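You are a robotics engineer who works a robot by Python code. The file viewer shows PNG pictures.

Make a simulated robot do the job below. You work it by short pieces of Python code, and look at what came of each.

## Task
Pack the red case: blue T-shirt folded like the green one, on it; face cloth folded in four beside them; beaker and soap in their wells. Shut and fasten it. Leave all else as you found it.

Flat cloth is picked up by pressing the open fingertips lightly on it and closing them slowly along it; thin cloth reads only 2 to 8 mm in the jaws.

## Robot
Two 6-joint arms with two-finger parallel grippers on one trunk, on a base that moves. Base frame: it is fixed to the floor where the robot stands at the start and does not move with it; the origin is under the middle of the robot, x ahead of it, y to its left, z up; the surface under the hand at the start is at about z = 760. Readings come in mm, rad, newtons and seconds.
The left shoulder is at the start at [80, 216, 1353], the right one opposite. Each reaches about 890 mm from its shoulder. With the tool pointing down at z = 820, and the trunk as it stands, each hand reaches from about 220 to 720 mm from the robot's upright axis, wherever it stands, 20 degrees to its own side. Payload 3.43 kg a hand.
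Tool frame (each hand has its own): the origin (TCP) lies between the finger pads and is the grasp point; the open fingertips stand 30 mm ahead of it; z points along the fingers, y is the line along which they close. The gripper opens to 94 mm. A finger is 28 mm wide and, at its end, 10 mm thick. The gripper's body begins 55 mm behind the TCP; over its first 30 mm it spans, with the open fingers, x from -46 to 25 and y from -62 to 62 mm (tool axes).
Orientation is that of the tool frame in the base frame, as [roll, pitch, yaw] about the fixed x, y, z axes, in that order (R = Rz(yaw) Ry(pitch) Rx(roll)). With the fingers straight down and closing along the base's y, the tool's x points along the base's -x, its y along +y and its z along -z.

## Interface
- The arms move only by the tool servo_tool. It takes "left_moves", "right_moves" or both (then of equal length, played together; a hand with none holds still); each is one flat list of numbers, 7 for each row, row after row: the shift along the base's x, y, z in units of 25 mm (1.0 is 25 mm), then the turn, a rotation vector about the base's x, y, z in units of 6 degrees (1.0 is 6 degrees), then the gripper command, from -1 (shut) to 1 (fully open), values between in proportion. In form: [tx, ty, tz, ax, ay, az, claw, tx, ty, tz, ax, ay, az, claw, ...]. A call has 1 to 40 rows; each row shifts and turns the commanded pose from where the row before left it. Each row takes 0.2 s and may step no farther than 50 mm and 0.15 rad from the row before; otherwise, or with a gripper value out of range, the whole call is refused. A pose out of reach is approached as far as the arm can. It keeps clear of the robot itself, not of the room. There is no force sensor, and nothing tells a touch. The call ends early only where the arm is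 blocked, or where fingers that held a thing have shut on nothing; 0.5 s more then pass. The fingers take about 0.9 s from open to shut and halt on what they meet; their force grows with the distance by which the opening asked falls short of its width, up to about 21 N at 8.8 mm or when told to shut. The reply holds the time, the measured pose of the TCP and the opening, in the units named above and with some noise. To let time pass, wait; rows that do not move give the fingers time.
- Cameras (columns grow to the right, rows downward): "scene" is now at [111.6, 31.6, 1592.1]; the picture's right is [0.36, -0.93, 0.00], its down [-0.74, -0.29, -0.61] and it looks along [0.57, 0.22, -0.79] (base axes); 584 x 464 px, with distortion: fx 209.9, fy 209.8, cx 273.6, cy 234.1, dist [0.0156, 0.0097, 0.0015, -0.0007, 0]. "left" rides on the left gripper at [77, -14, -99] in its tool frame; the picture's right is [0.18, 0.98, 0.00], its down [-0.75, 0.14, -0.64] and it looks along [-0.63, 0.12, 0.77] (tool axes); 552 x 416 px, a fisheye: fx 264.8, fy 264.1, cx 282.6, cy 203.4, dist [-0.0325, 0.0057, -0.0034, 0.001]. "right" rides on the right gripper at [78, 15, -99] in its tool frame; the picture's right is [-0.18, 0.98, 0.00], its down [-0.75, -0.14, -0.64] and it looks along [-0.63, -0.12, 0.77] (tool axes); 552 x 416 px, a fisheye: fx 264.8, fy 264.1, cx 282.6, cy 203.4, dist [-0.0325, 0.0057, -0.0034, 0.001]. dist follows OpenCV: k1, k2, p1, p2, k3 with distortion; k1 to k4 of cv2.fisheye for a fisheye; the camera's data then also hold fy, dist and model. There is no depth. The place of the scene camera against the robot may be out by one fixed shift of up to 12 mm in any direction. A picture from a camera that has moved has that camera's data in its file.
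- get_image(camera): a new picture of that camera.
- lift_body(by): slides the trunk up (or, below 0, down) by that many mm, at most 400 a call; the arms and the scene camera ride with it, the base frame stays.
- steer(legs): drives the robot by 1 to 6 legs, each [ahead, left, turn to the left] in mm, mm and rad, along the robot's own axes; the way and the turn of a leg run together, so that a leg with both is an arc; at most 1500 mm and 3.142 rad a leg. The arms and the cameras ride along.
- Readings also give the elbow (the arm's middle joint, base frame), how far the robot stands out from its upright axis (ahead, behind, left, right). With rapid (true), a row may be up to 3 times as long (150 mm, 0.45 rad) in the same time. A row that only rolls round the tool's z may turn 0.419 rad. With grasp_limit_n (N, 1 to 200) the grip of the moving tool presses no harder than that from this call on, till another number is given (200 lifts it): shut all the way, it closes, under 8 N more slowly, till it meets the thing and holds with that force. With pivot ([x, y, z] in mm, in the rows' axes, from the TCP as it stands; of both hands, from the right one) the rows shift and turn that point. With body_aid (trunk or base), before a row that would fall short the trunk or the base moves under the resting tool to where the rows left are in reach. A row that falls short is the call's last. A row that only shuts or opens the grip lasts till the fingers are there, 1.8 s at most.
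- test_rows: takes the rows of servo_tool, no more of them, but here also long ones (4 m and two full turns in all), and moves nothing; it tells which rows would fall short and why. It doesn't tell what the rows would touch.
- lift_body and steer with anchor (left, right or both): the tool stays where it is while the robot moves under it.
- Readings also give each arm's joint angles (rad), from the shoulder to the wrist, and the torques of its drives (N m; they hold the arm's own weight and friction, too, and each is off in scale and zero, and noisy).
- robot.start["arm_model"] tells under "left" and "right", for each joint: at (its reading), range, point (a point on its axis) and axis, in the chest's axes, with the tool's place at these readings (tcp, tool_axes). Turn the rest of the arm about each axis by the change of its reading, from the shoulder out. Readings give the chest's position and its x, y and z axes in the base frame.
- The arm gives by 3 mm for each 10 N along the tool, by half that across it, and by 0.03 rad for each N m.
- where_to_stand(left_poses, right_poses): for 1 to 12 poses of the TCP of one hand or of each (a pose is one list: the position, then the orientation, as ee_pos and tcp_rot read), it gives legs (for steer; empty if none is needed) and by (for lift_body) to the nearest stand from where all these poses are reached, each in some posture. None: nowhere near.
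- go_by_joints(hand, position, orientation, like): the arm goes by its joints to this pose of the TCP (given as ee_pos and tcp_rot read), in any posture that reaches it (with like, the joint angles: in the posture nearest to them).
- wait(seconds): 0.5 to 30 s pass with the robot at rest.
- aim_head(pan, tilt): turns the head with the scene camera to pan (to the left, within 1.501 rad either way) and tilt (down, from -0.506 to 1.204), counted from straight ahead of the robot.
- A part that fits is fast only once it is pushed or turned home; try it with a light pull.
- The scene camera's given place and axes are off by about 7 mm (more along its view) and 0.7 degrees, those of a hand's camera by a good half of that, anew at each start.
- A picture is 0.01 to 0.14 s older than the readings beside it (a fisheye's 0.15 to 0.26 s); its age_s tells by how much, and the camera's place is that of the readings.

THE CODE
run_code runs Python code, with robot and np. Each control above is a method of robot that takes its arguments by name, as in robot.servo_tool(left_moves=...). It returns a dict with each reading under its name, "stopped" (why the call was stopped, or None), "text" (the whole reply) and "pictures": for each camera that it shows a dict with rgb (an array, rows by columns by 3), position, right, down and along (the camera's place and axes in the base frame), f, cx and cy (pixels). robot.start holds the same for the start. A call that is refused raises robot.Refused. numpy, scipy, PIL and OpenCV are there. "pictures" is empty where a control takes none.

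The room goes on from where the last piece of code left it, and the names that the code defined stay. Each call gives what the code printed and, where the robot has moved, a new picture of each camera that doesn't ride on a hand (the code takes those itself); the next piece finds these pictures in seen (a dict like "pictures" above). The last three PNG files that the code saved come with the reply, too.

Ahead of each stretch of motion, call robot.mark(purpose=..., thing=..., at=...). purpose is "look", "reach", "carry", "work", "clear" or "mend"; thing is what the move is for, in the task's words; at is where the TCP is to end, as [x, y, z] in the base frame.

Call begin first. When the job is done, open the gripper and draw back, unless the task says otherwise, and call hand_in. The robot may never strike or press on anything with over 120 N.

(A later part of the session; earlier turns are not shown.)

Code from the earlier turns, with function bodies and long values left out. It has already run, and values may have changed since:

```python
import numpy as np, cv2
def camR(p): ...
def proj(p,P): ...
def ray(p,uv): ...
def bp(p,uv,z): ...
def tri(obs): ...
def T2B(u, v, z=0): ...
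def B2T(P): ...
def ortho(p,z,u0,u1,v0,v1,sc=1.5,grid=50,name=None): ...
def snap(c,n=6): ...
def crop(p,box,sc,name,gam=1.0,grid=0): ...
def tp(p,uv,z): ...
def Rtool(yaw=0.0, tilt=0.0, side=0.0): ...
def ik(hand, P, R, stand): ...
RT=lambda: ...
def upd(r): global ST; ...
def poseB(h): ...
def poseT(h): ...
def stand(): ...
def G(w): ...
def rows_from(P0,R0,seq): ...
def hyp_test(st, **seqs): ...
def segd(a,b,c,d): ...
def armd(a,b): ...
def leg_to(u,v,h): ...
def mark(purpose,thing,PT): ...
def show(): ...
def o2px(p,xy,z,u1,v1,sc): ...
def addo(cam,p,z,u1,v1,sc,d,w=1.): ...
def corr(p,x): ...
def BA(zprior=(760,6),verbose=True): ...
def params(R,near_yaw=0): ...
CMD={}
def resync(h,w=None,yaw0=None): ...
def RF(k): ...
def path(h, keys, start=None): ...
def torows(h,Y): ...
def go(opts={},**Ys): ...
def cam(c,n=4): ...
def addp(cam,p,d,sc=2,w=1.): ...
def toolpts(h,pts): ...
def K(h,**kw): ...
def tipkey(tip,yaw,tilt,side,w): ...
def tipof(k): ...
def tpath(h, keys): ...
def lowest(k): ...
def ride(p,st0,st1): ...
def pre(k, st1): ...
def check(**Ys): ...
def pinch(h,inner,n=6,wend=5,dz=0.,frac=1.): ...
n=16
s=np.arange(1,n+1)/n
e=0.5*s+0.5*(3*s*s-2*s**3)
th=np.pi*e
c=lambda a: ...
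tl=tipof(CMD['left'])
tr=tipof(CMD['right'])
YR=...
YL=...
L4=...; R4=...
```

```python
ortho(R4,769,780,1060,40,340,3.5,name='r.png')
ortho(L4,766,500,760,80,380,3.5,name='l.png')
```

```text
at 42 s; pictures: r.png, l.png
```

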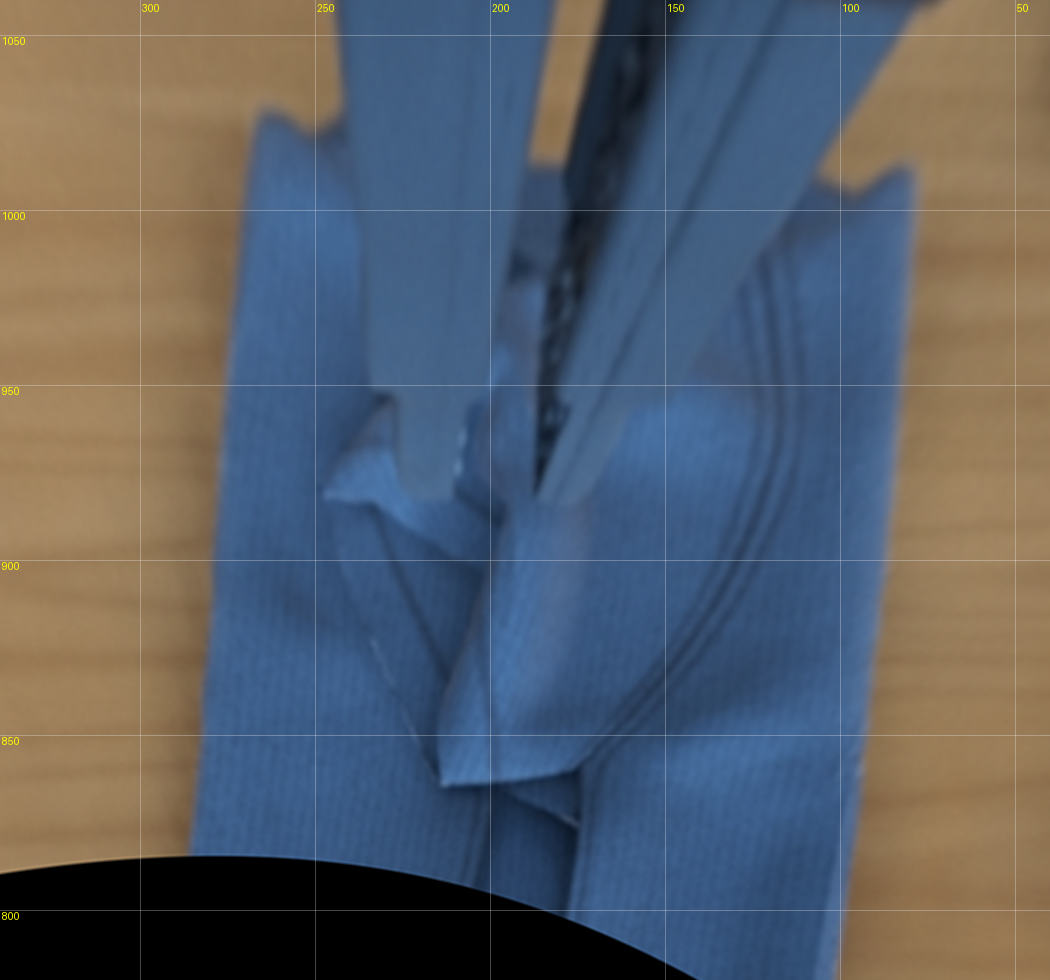

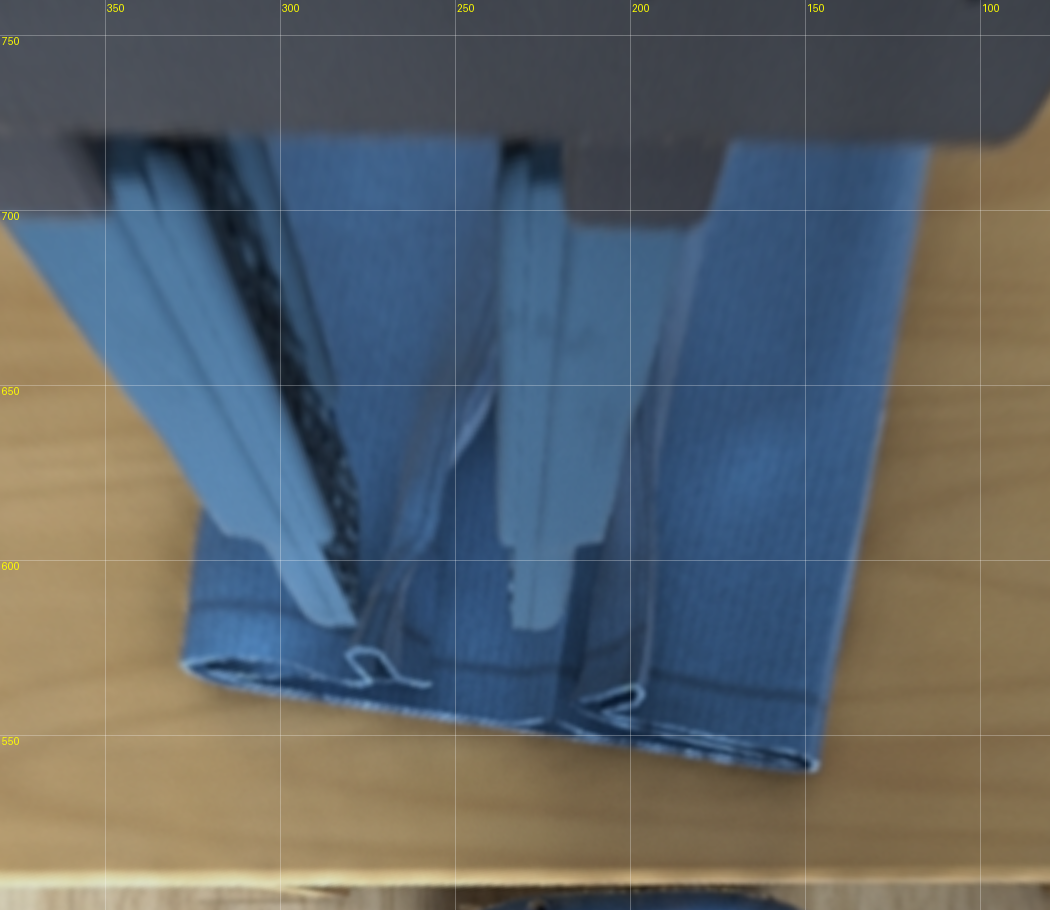

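```python
def PR(hd,pitch,lean=0):
    # fingers close along the table direction hd (deg); pitch>0: fingers point toward hd
    return hd,pitch
hemR=np.array([540.,146.]);hemL=np.array([567.,327.]); t_=(hemL-hemR)/np.linalg.norm(hemL-hemR); n_=np.array([t_[1],-t_[0]]); hd=np.degrees(np.arctan2(n_[1],n_[0])); print(hd)
gL=hemL-25*t_+13*n_; gR=hemR+25*t_+13*n_
# left: yaw hd-90 -> side>0 leans fingers ahead ; right: yaw hd+90 -> side<0
def kL(p,z,hd,pitch,w): return tipkey([p[0],p[1],z],hd-90,0,pitch,w)
def kR(p,z,hd,pitch,w): return tipkey([p[0],p[1],z],hd+90,0,-pitch,w)
print(RF(kL(gL,762,hd,6,34))[:,2],RF(kR(gR,762,hd,6,34))[:,2],gL,gR)
hd2=-5.5; n2=np.array([np.cos(np.radians(hd2)),np.sin(np.radians(hd2))]); t2=np.array([-n2[1],n2[0]]); cE=np.array([1000.,175.])
eL=cE+66.5*t2; eR=cE-66.5*t2
for st in [stand(),(300,130,-0.03,1318),(305,170,-0.05,1318)]:
    for pe in (10,16,22,28):
        Lq=[kL(gL,790,hd,6,34),kL(gL,762,hd,6,34),kL((gL+eL)/2,950,-7,27,0),kL(eL,785,hd2,pe,0)]
        Rq=[kR(gR,790,hd,6,34),kR(gR,762,hd,6,34),kR((gR+eR)/2,950,-7,27,0),kR(eR,785,hd2,pe,0)]
        a=[ik('left',k[:3],RF(k),st) for k in Lq]; b=[ik('right',k[:3],RF(k),st) for k in Rq]
        print(np.round(st,2),pe,[k['ok'] for k in a+b],round(a[-1]['D']),round(b[-1]['D']),'az',b[1]['q'][0])
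        if all(k['ok'] for k in a+b):
            print(hyp_test(st,left=[(k[:3],RF(k),k[6]) for k in Lq],right=[(k[:3],RF(k),k[6]) for k in Rq])[:600]); break
```

```text
-8.484322134970409
[ 0.10338453 -0.015422   -0.9945219 ] [ 0.10338453 -0.015422   -0.9945219 ] [576.16926201 300.35558906] [556.54620105 168.80840264]
[2.8494e+02 7.8150e+01 3.0000e-02 1.3181e+03] 10 [True, True, True, True, True, True, True, False] 680 701 az 1.057
[2.8494e+02 7.8150e+01 3.0000e-02 1.3181e+03] 16 [True, True, True, True, True, True, True, False] 662 684 az 1.057
[2.8494e+02 7.8150e+01 3.0000e-02 1.3181e+03] 22 [True, True, True, True, True, True, True, True] 645 670 az 1.057
right hand would fall short: row 1, 2 (row 1: the arm would meet the robot's body; short by 6.0 mm and 0.017 rad; another posture of the arm reaches the last pose; with body_aid the robot looks for a place from which the rows are in reach)
[ 3.000e+02  1.300e+02 -3.000e-02  1.318e+03] 10 [True, True, True, True, True, True, True, False] 661 684 az 1.052
[ 3.000e+02  1.300e+02 -3.000e-02  1.318e+03] 16 [True, True, True, True, True, True, True, True] 642 667 az 1.052
right hand would fall short: row 2 (row 2: the arm would meet the robot's body; short by 27.0 mm and 0.017 rad; another posture of the arm reaches the last pose; with body_aid the robot looks for a place from which the rows are in reach)
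[ 3.050e+02  1.700e+02 -5.000e-02  1.318e+03] 10 [True, True, True, True, True, True, True, True] 660 673 az 1.0
every row is in reach
at 42 s; pictures: scene
```

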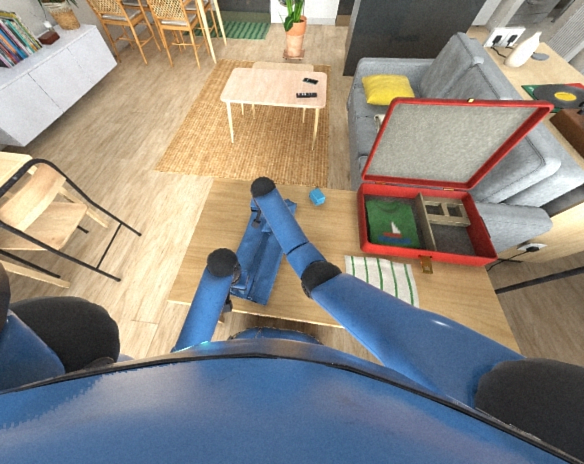

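```python
mark('reach','blue T-shirt',[566,235,792])
upd(robot.steer(legs=[leg_to(300,184,-0.03)])); show(); resync('left');resync('right')
YL=path('left',[(15,kL(gL,790,hd,6,34))])
YR=path('right',[(6,tipkey([760,185,822],30,8,-6,25)),(15,kR(gR,790,hd,6,34))])
if check(left=YL,right=YR):
    go(left=YL,right=YR)
    S4=cam('scene',4);L5=cam('left',3);R5=cam('right',3)
    ortho(S4,766,480,1150,-150,450,1.6,name='s.png');ortho(L5,765,490,700,100,400,3.5,name='l.png');ortho(R5,765,490,700,100,400,3.5,name='r.png')
```

```text
t 43.1 stop None stand [ 2.98626e+02  1.79242e+02 -2.90000e-02  1.31800e+03]
left [595.5 336.8 840.1] z [-0.004  0.004 -1.   ] y [0.075 0.997 0.004] gap 30.4 q [-0.236, -0.354, 0.0, 2.292, 0.0, -1.941, 0.19] tq [-0.99, 2.05, -0.11, 7.56, -0.06, -0.18, 0.01]
right [896.8 270.8 855. ] z [ 0.278  0.041 -0.96 ] y [0.045 0.997 0.055] gap 14.0 q [-0.6, 0.604, 0.0, 1.117, -0.12, -1.463, 0.621] tq [-0.24, 20.38, -0.11, 7.47, -0.13, 0.38, -0.16]
left n 15 bad [] Dmax 352 step 4.3 rot 0.149 q6 -1.942
right n 15 bad [] Dmax 605 step 33.6 rot 0.127 q6 -1.874
every row is in reach
left at [574.  301.9 819.7] err [ 0.9  1.  -0.1] ang [-98.5  -0.    5.7] gap 33.4 tq [-0.88, 0.95, -0.19, 7.91, -0.05, -0.11, 0.0]
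right at [553.7 171.2 819.6] err [ 0.2  1.9 -0.2] ang [81.6 -0.1 -6.1] gap 32.2 tq [0.86, 5.67, -0.07, 7.36, -0.14, 0.0, -0.18]
at 47 s; pictures: scene, s.png, l.png, r.png
```

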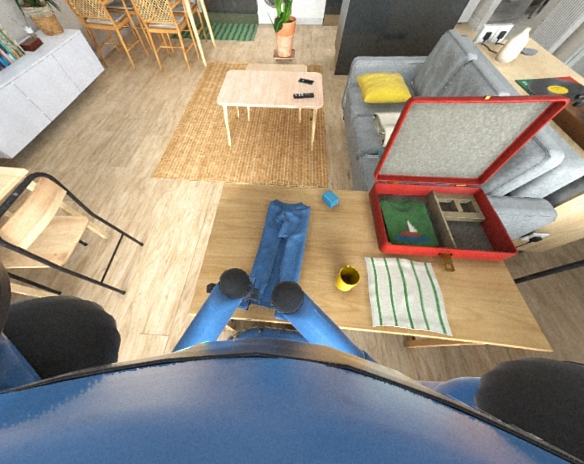

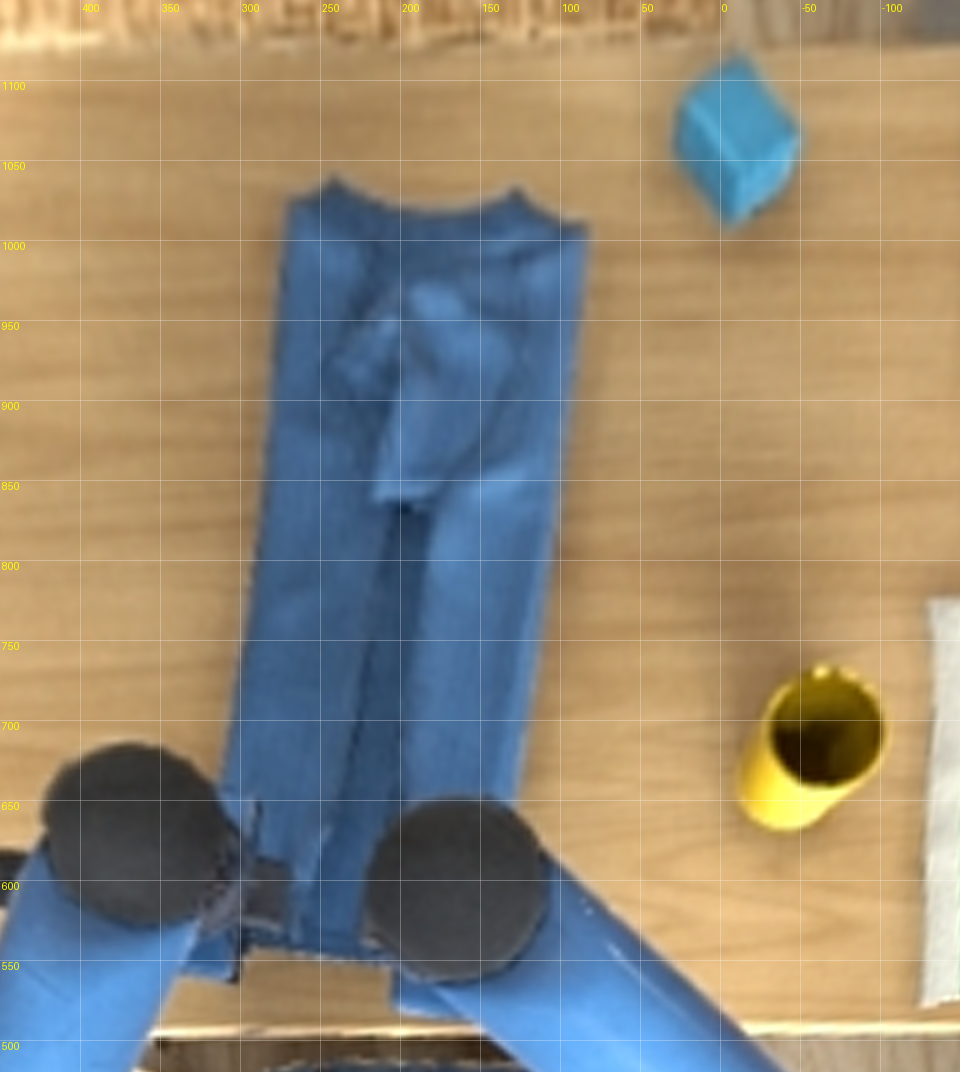

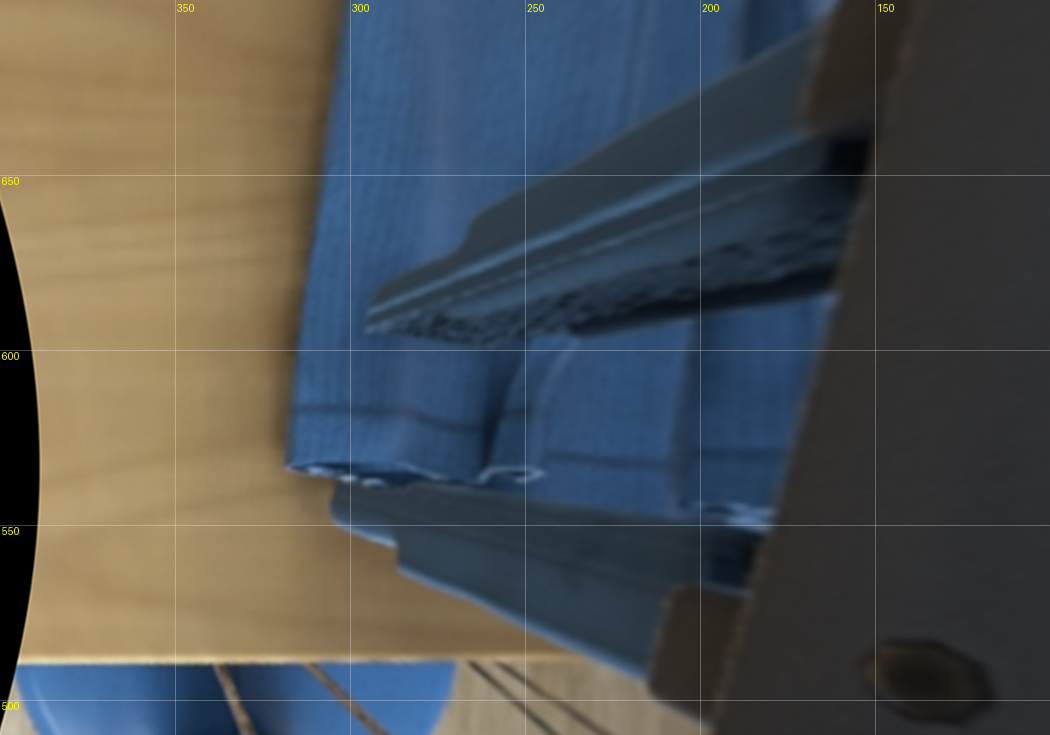

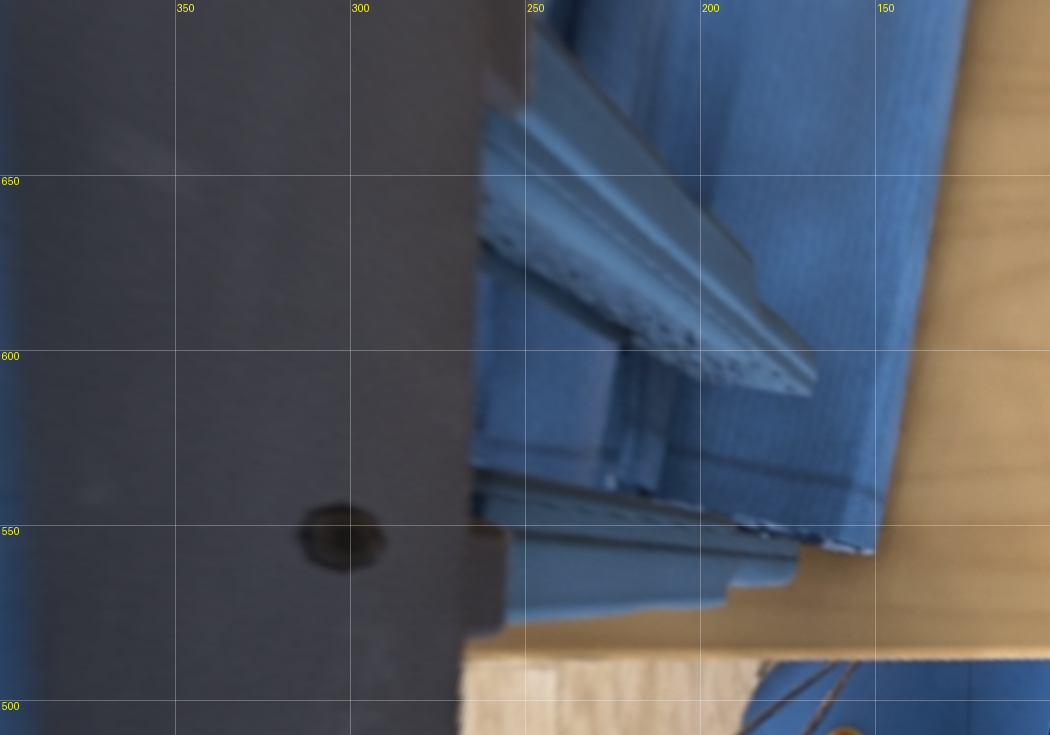

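```python
gL=np.array([573.5,297.5]);gR=np.array([556.,169.5])
def edgepinch(kf,g,hd,n_,z0,p0,p1,w0,wend,nrow=7):
    ws=list(np.linspace(w0,14,nrow-1)[1:])+[0,0]; prev=[w0]+ws; Y=[]
    for i,w in enumerate(ws):
        wa=0.35*max(prev[i],wend)+0.65*max(w,wend); f=(w0-wa)/(w0-wend)
        Y.append(kf(g+n_*(w0-wa)/2,z0+0.5*f,hd,p0+(p1-p0)*f,w))
    return np.array(Y)
YL=path('left',[(3,kL(gL,770,hd,6,35)),(5,kL(gL,761.3,hd,6,35))]); YR=path('right',[(3,kR(gR,770,hd,6,35)),(5,kR(gR,761.3,hd,6,35))])
go(left=YL,right=YR)
L5=cam('left',2);R5=cam('right',2)
crop(L5,(150,50,420,260),4,'l.png');crop(R5,(150,50,420,260),4,'r.png')
```

```text
left at [571.1 299.4 792.5] err [0.7 1.5 1.4] ang [-98.5  -0.    5.8] gap 33.4 tq [-0.47, -0.63, -0.15, 5.67, 0.21, 0.02, -0.11]
right at [553.4 171.8 792.7] err [0.5 1.9 1.6] ang [81.6 -0.  -6.2] gap 35.2 tq [0.55, 3.71, -0.5, 5.02, 0.11, 0.29, -0.17]
at 49 s; pictures: scene, l.png, r.png
```

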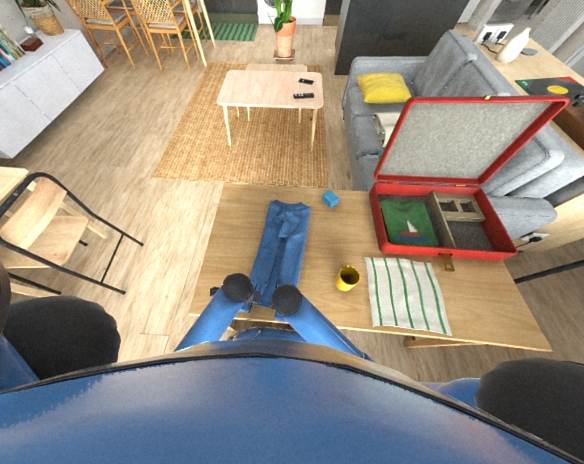

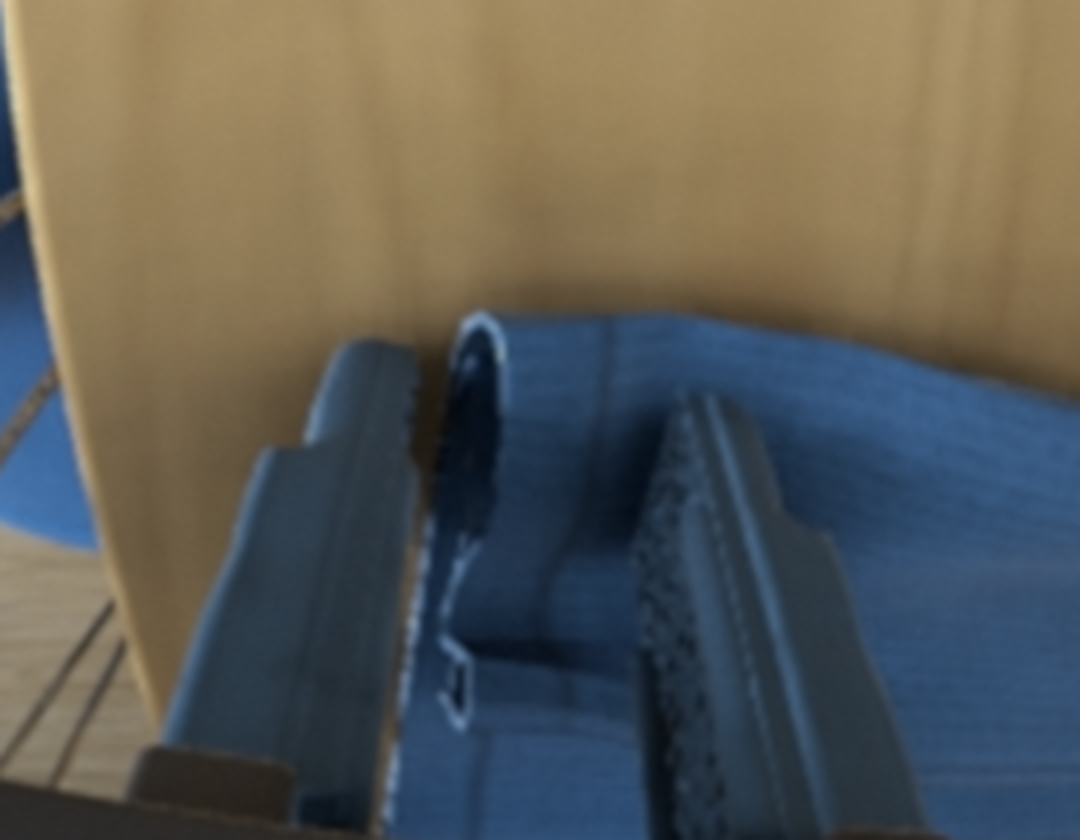

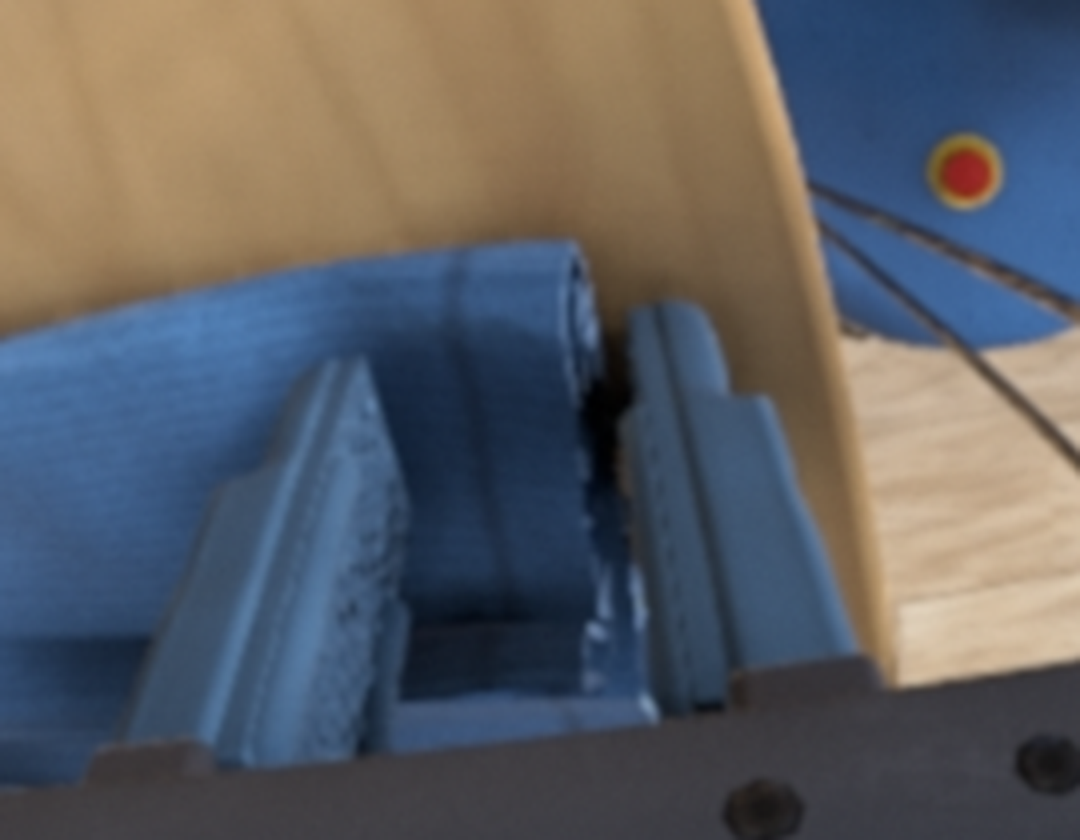

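```python
mark('work','blue T-shirt',[577,233,792])
go(left=edgepinch(kL,gL,hd,n_,761.3,6,11,34,9),right=edgepinch(kR,gR,hd,n_,761.3,6,11,35,9))
L5=cam('left',2);R5=cam('right',2);S4=cam('scene',4)
crop(L5,(150,50,420,260),4,'l.png');crop(R5,(150,50,420,260),4,'r.png');ortho(S4,766,480,1150,-150,450,1.6,name='s.png')
```

```text
left at [580.1 297.4 792.4] err [-0.1  0.9  1.2] ang [-98.6  -0.1  10.9] gap 8.3 tq [-0.7, -0.59, -0.08, 6.93, -0.1, 0.04, -0.02]
right at [562.8 170.3 792.7] err [-0.4  1.9  1.5] ang [ 81.7  -0.  -11.1] gap 8.5 tq [1.07, 2.85, 0.32, 5.83, -0.17, -0.06, -0.16]
at 50 s; pictures: scene, l.png, r.png, s.png
```

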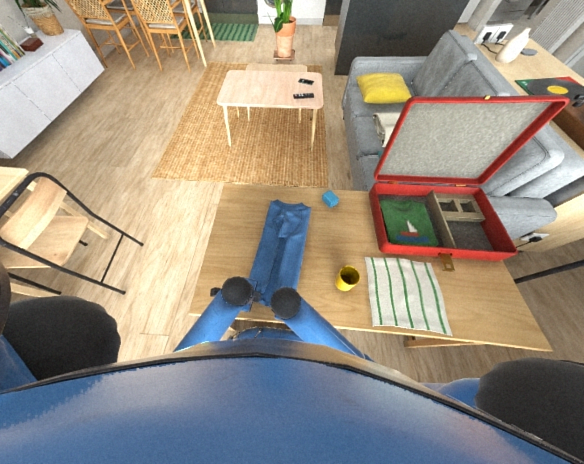

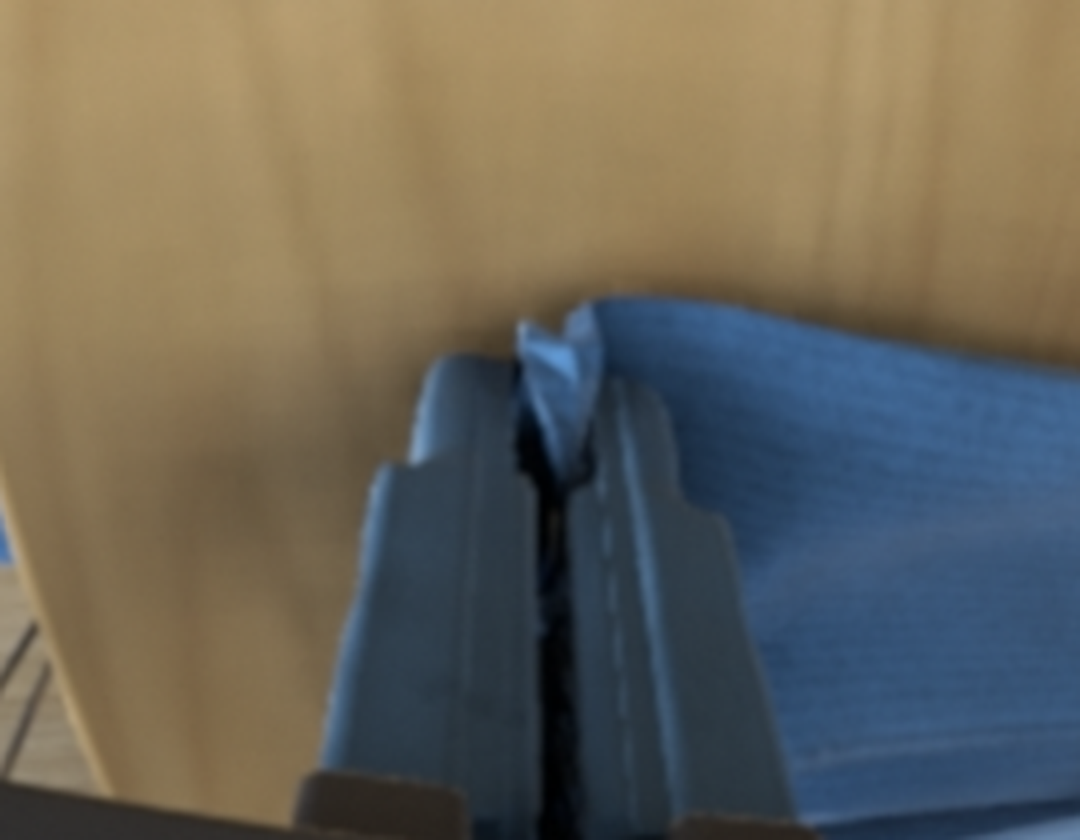

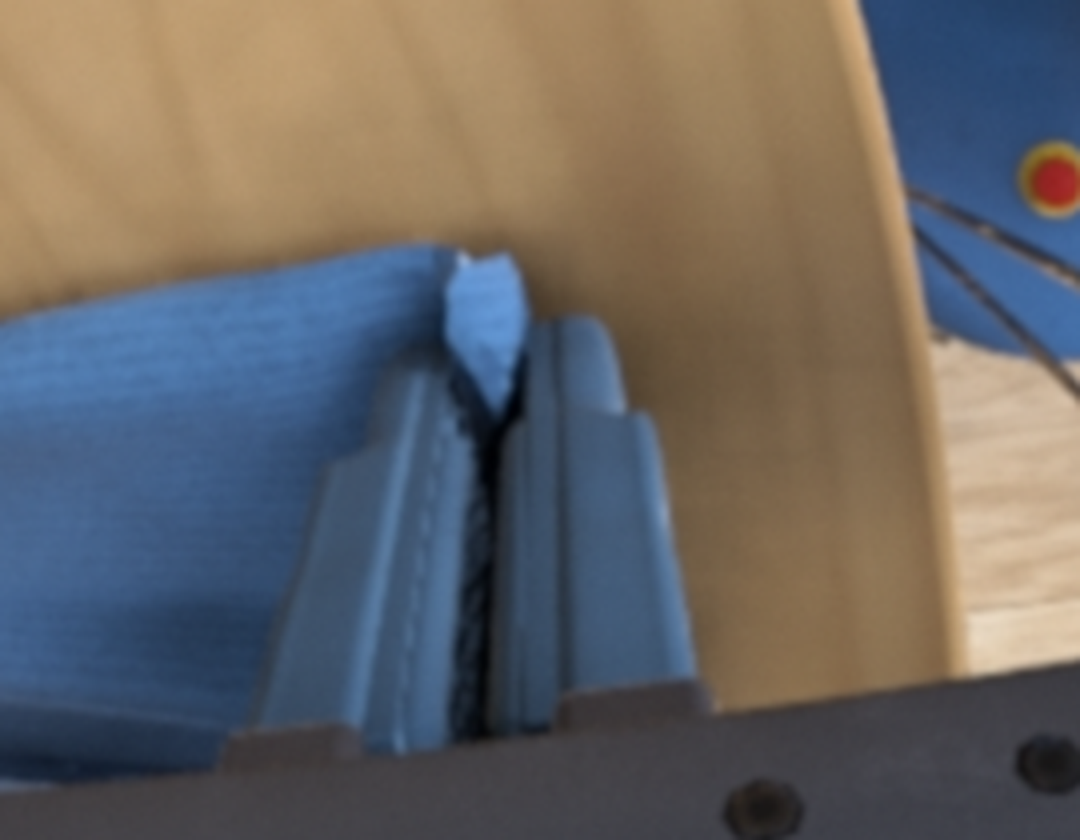

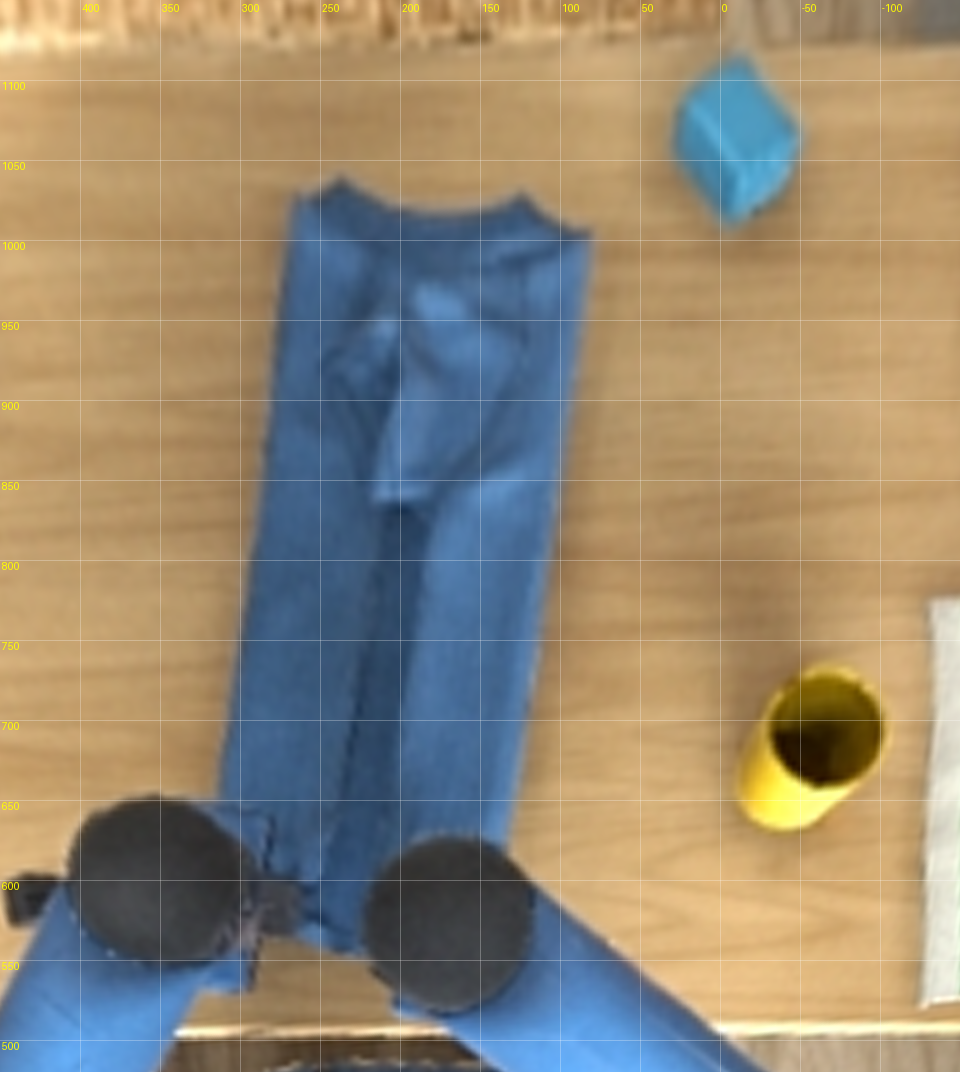

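```python
hd2=-7.; n2=np.array([np.cos(np.radians(hd2)),np.sin(np.radians(hd2))]); t2=np.array([-n2[1],n2[0]]); cE=np.array([1000.,175.])
sL=tipof(CMD['left']);sR=tipof(CMD['right']); half=np.linalg.norm(sL[:2]-sR[:2])/2; print(half)
eL=cE+half*t2; eR=cE-half*t2
prof=[(2,0.04,18,12),(7,0.25,100,20),(11,0.45,176,27),(13,0.55,186,27),(17,0.76,122,19),(21,0.93,52,13),(24,1.0,19,11)]
YL=tpath('left',[(r,[*(sL[:2]+(eL-sL[:2])*f),761+z,hd+(hd2-hd)*f-90,0,p,0]) for r,f,z,p in prof])
YR=tpath('right',[(r,[*(sR[:2]+(eR-sR[:2])*f),761+z,hd+(hd2-hd)*f+90,0,-p,0]) for r,f,z,p in prof])
if check(left=YL,right=YR):
    mark('work','blue T-shirt',YL[-1][:3])
    go(left=YL,right=YR)
    L5=cam('left',2);R5=cam('right',2);S4=cam('scene',4)
    crop(L5,(0,0,552,416),2,'l.png');crop(R5,(0,0,552,416),2,'r.png');ortho(S4,770,480,1150,-150,450,1.6,name='s.png')
```

```text
64.59890958676304
left n 24 bad [] Dmax 673 step 31.5 rot 0.046 q6 -1.869
right n 24 bad [] Dmax 670 step 31.5 rot 0.046 q6 -1.919
every row is in reach
left at [1002.9  241.4  808.9] err [ 0.8  1.5 -0.5] ang [-96.9  -0.1  10.7] gap 7.6 tq [-0.42, 20.77, -0.11, 7.93, -0.02, 0.05, -0.05]
right at [986.1 113.3 808.6] err [-0.4  1.7 -0.8] ang [ 83.1  -0.  -11.2] gap 7.6 tq [-0.11, 22.33, -0.4, 6.78, -0.22, 0.25, -0.01]
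at 56 s; pictures: scene, l.png, r.png, s.png
```

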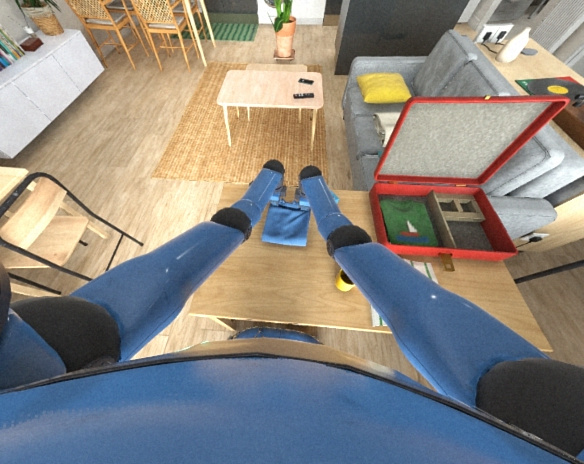

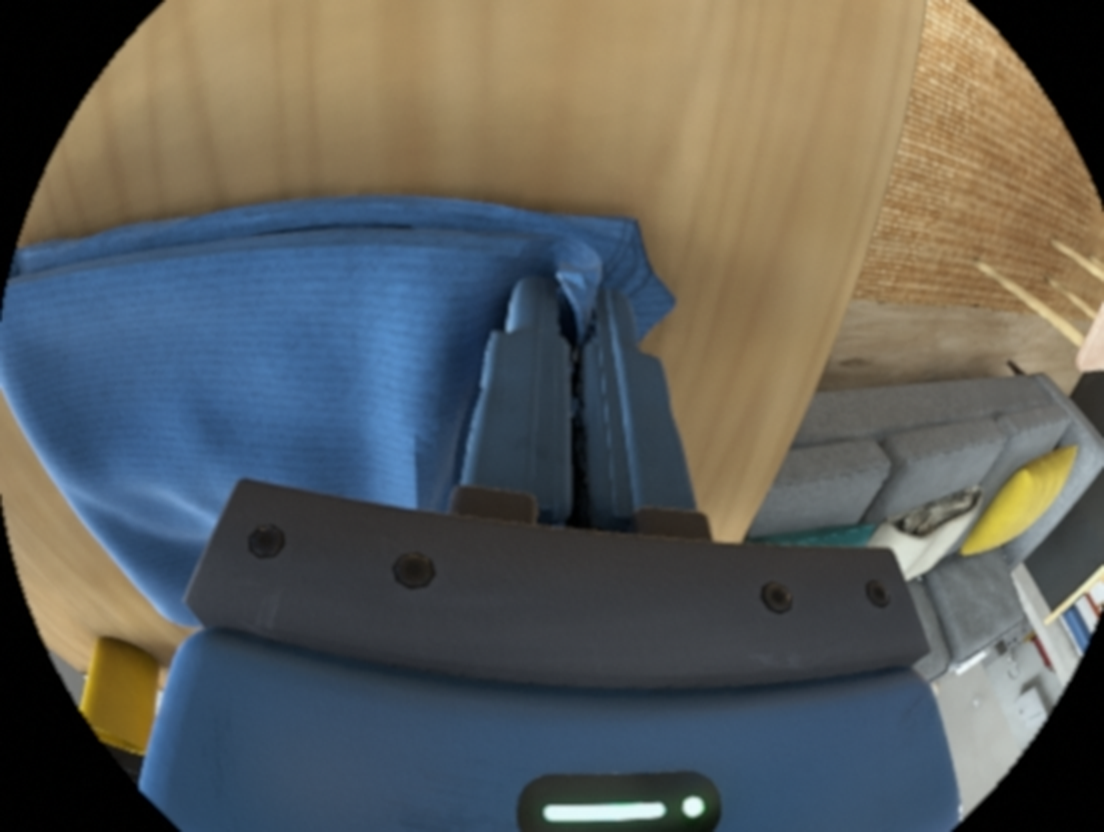

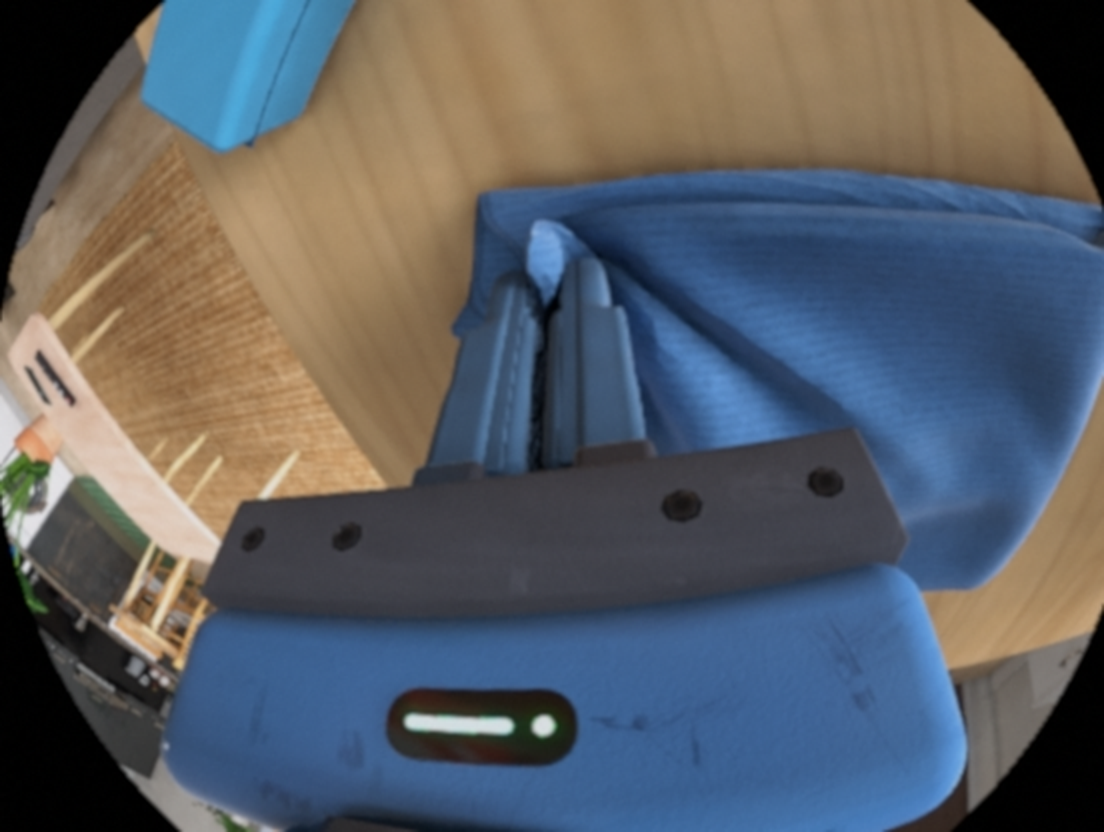

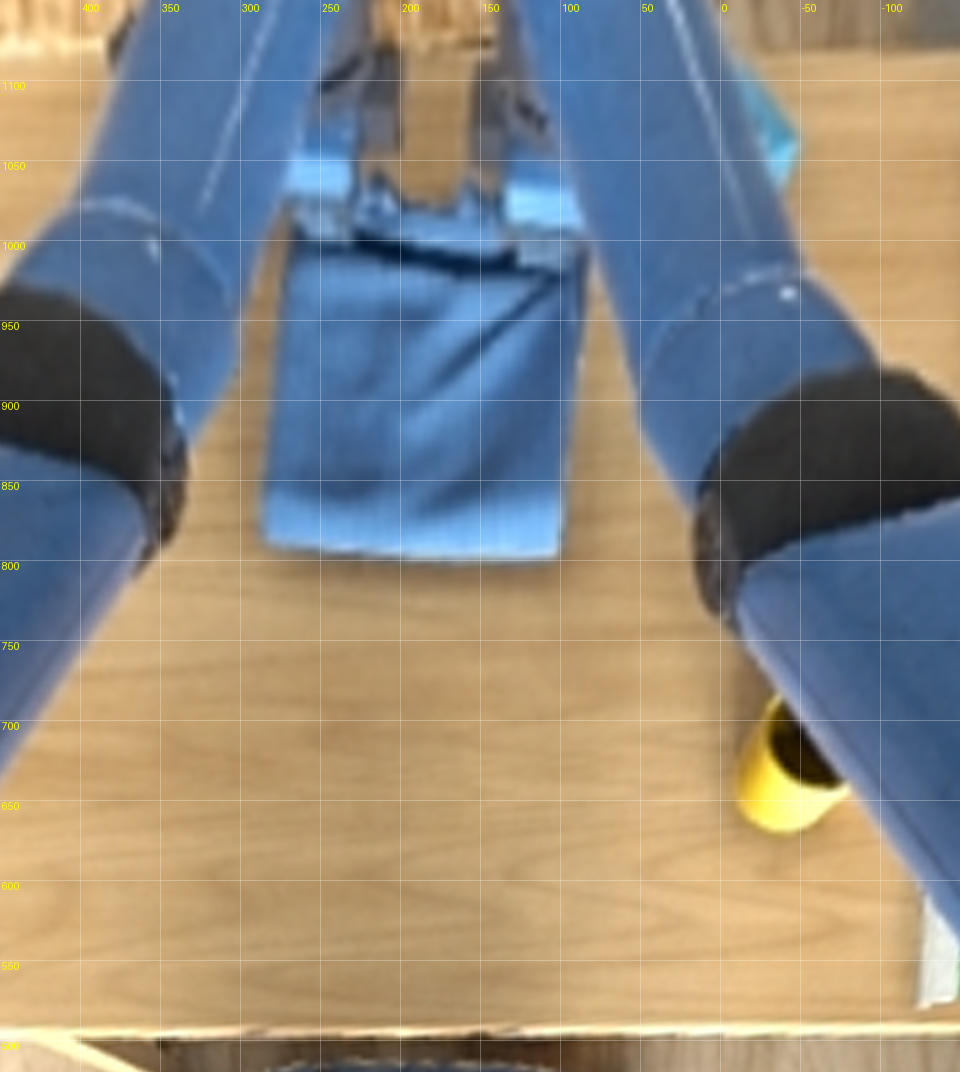

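```python
tl=tipof(CMD['left']);tr=tipof(CMD['right'])
YL=tpath('left',[(2,[tl[0]+6,tl[1]-1,781,-97,0,13,22]),(5,[tl[0]+10,tl[1],808,-97,0,13,22]),(8,[985,235,828,-80,0,10,45]),(18,[917,186,812,-6,0,0,94])])
YR=tpath('right',[(2,[tr[0]+6,tr[1]-1,781,83,0,-13,22]),(5,[tr[0]+10,tr[1],808,83,0,-13,22]),(10,[945,10,855,86,0,-10,35]),(15,[890,-45,860,90,0,-8,45]),(18,[890,-45,860,90,0,-8,45])])
if check(left=YL,right=YR):
    mark('reach','blue T-shirt',YL[-1][:3])
    go(left=YL,right=YR)
    L5=cam('left',2);R5=cam('right',2);S4=cam('scene',4)
    crop(L5,(0,0,552,416),2,'l.png');crop(R5,(0,0,552,416),2,'r.png');ortho(S4,775,480,1150,-150,450,1.6,name='s.png')
```

```text
left n 18 bad [] Dmax 671 step 15.7 rot 0.164 q6 -1.662
right n 18 bad [] Dmax 668 step 32.0 rot 0.021 q6 -1.839
every row is in reach
ROW TOO LONG left
at 56 s; pictures: scene
```

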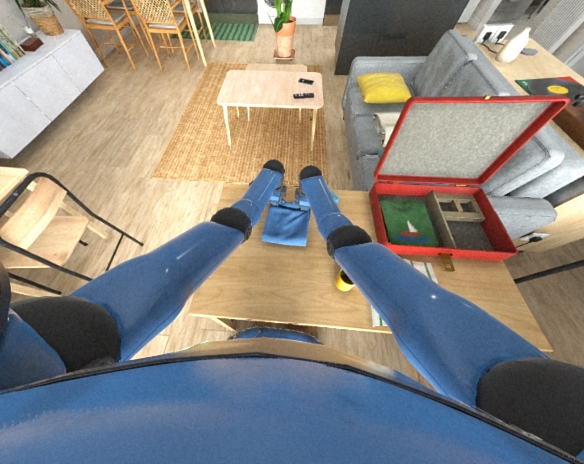

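```python
YL=tpath('left',[(2,[tl[0]+6,tl[1]-1,781,-97,0,13,22]),(5,[tl[0]+10,tl[1],808,-97,0,13,22]),(8,[985,235,828,-79,0,10,45]),(19,[917,186,812,-6,0,0,94])])
YR=tpath('right',[(2,[tr[0]+6,tr[1]-1,781,83,0,-13,22]),(5,[tr[0]+10,tr[1],808,83,0,-13,22]),(11,[945,10,855,86,0,-10,35]),(19,[890,-45,860,90,0,-8,45])])
if check(left=YL,right=YR):
    mark('reach','blue T-shirt',YL[-1][:3])
    go(left=YL,right=YR)
    L5=cam('left',2);R5=cam('right',2);S4=cam('scene',4)
    crop(L5,(0,0,552,416),2,'l.png');crop(R5,(0,0,552,416),2,'r.png');ortho(S4,775,480,1150,-150,450,1.6,name='s.png')
```

```text
left n 19 bad [] Dmax 671 step 15.8 rot 0.147 q6 -1.663
right n 19 bad [] Dmax 668 step 27.5 rot 0.02 q6 -1.839
every row is in reach
left at [918.1 187.4 841.4] err [ 1.1  1.4 -0.6] ang [-6.  -0.2 -0.1] gap 93.8 tq [-0.61, 19.11, -0.21, 7.81, 0.07, -0.18, -0.08]
right at [886.5 -42.6 889. ] err [ 0.7  2.4 -0.7] ang [89.9 -0.3 -8. ] gap 44.6 tq [1.07, 17.6, 0.61, 6.98, -0.04, 0.21, -0.11]
at 60 s; pictures: scene, l.png, r.png, s.png
```

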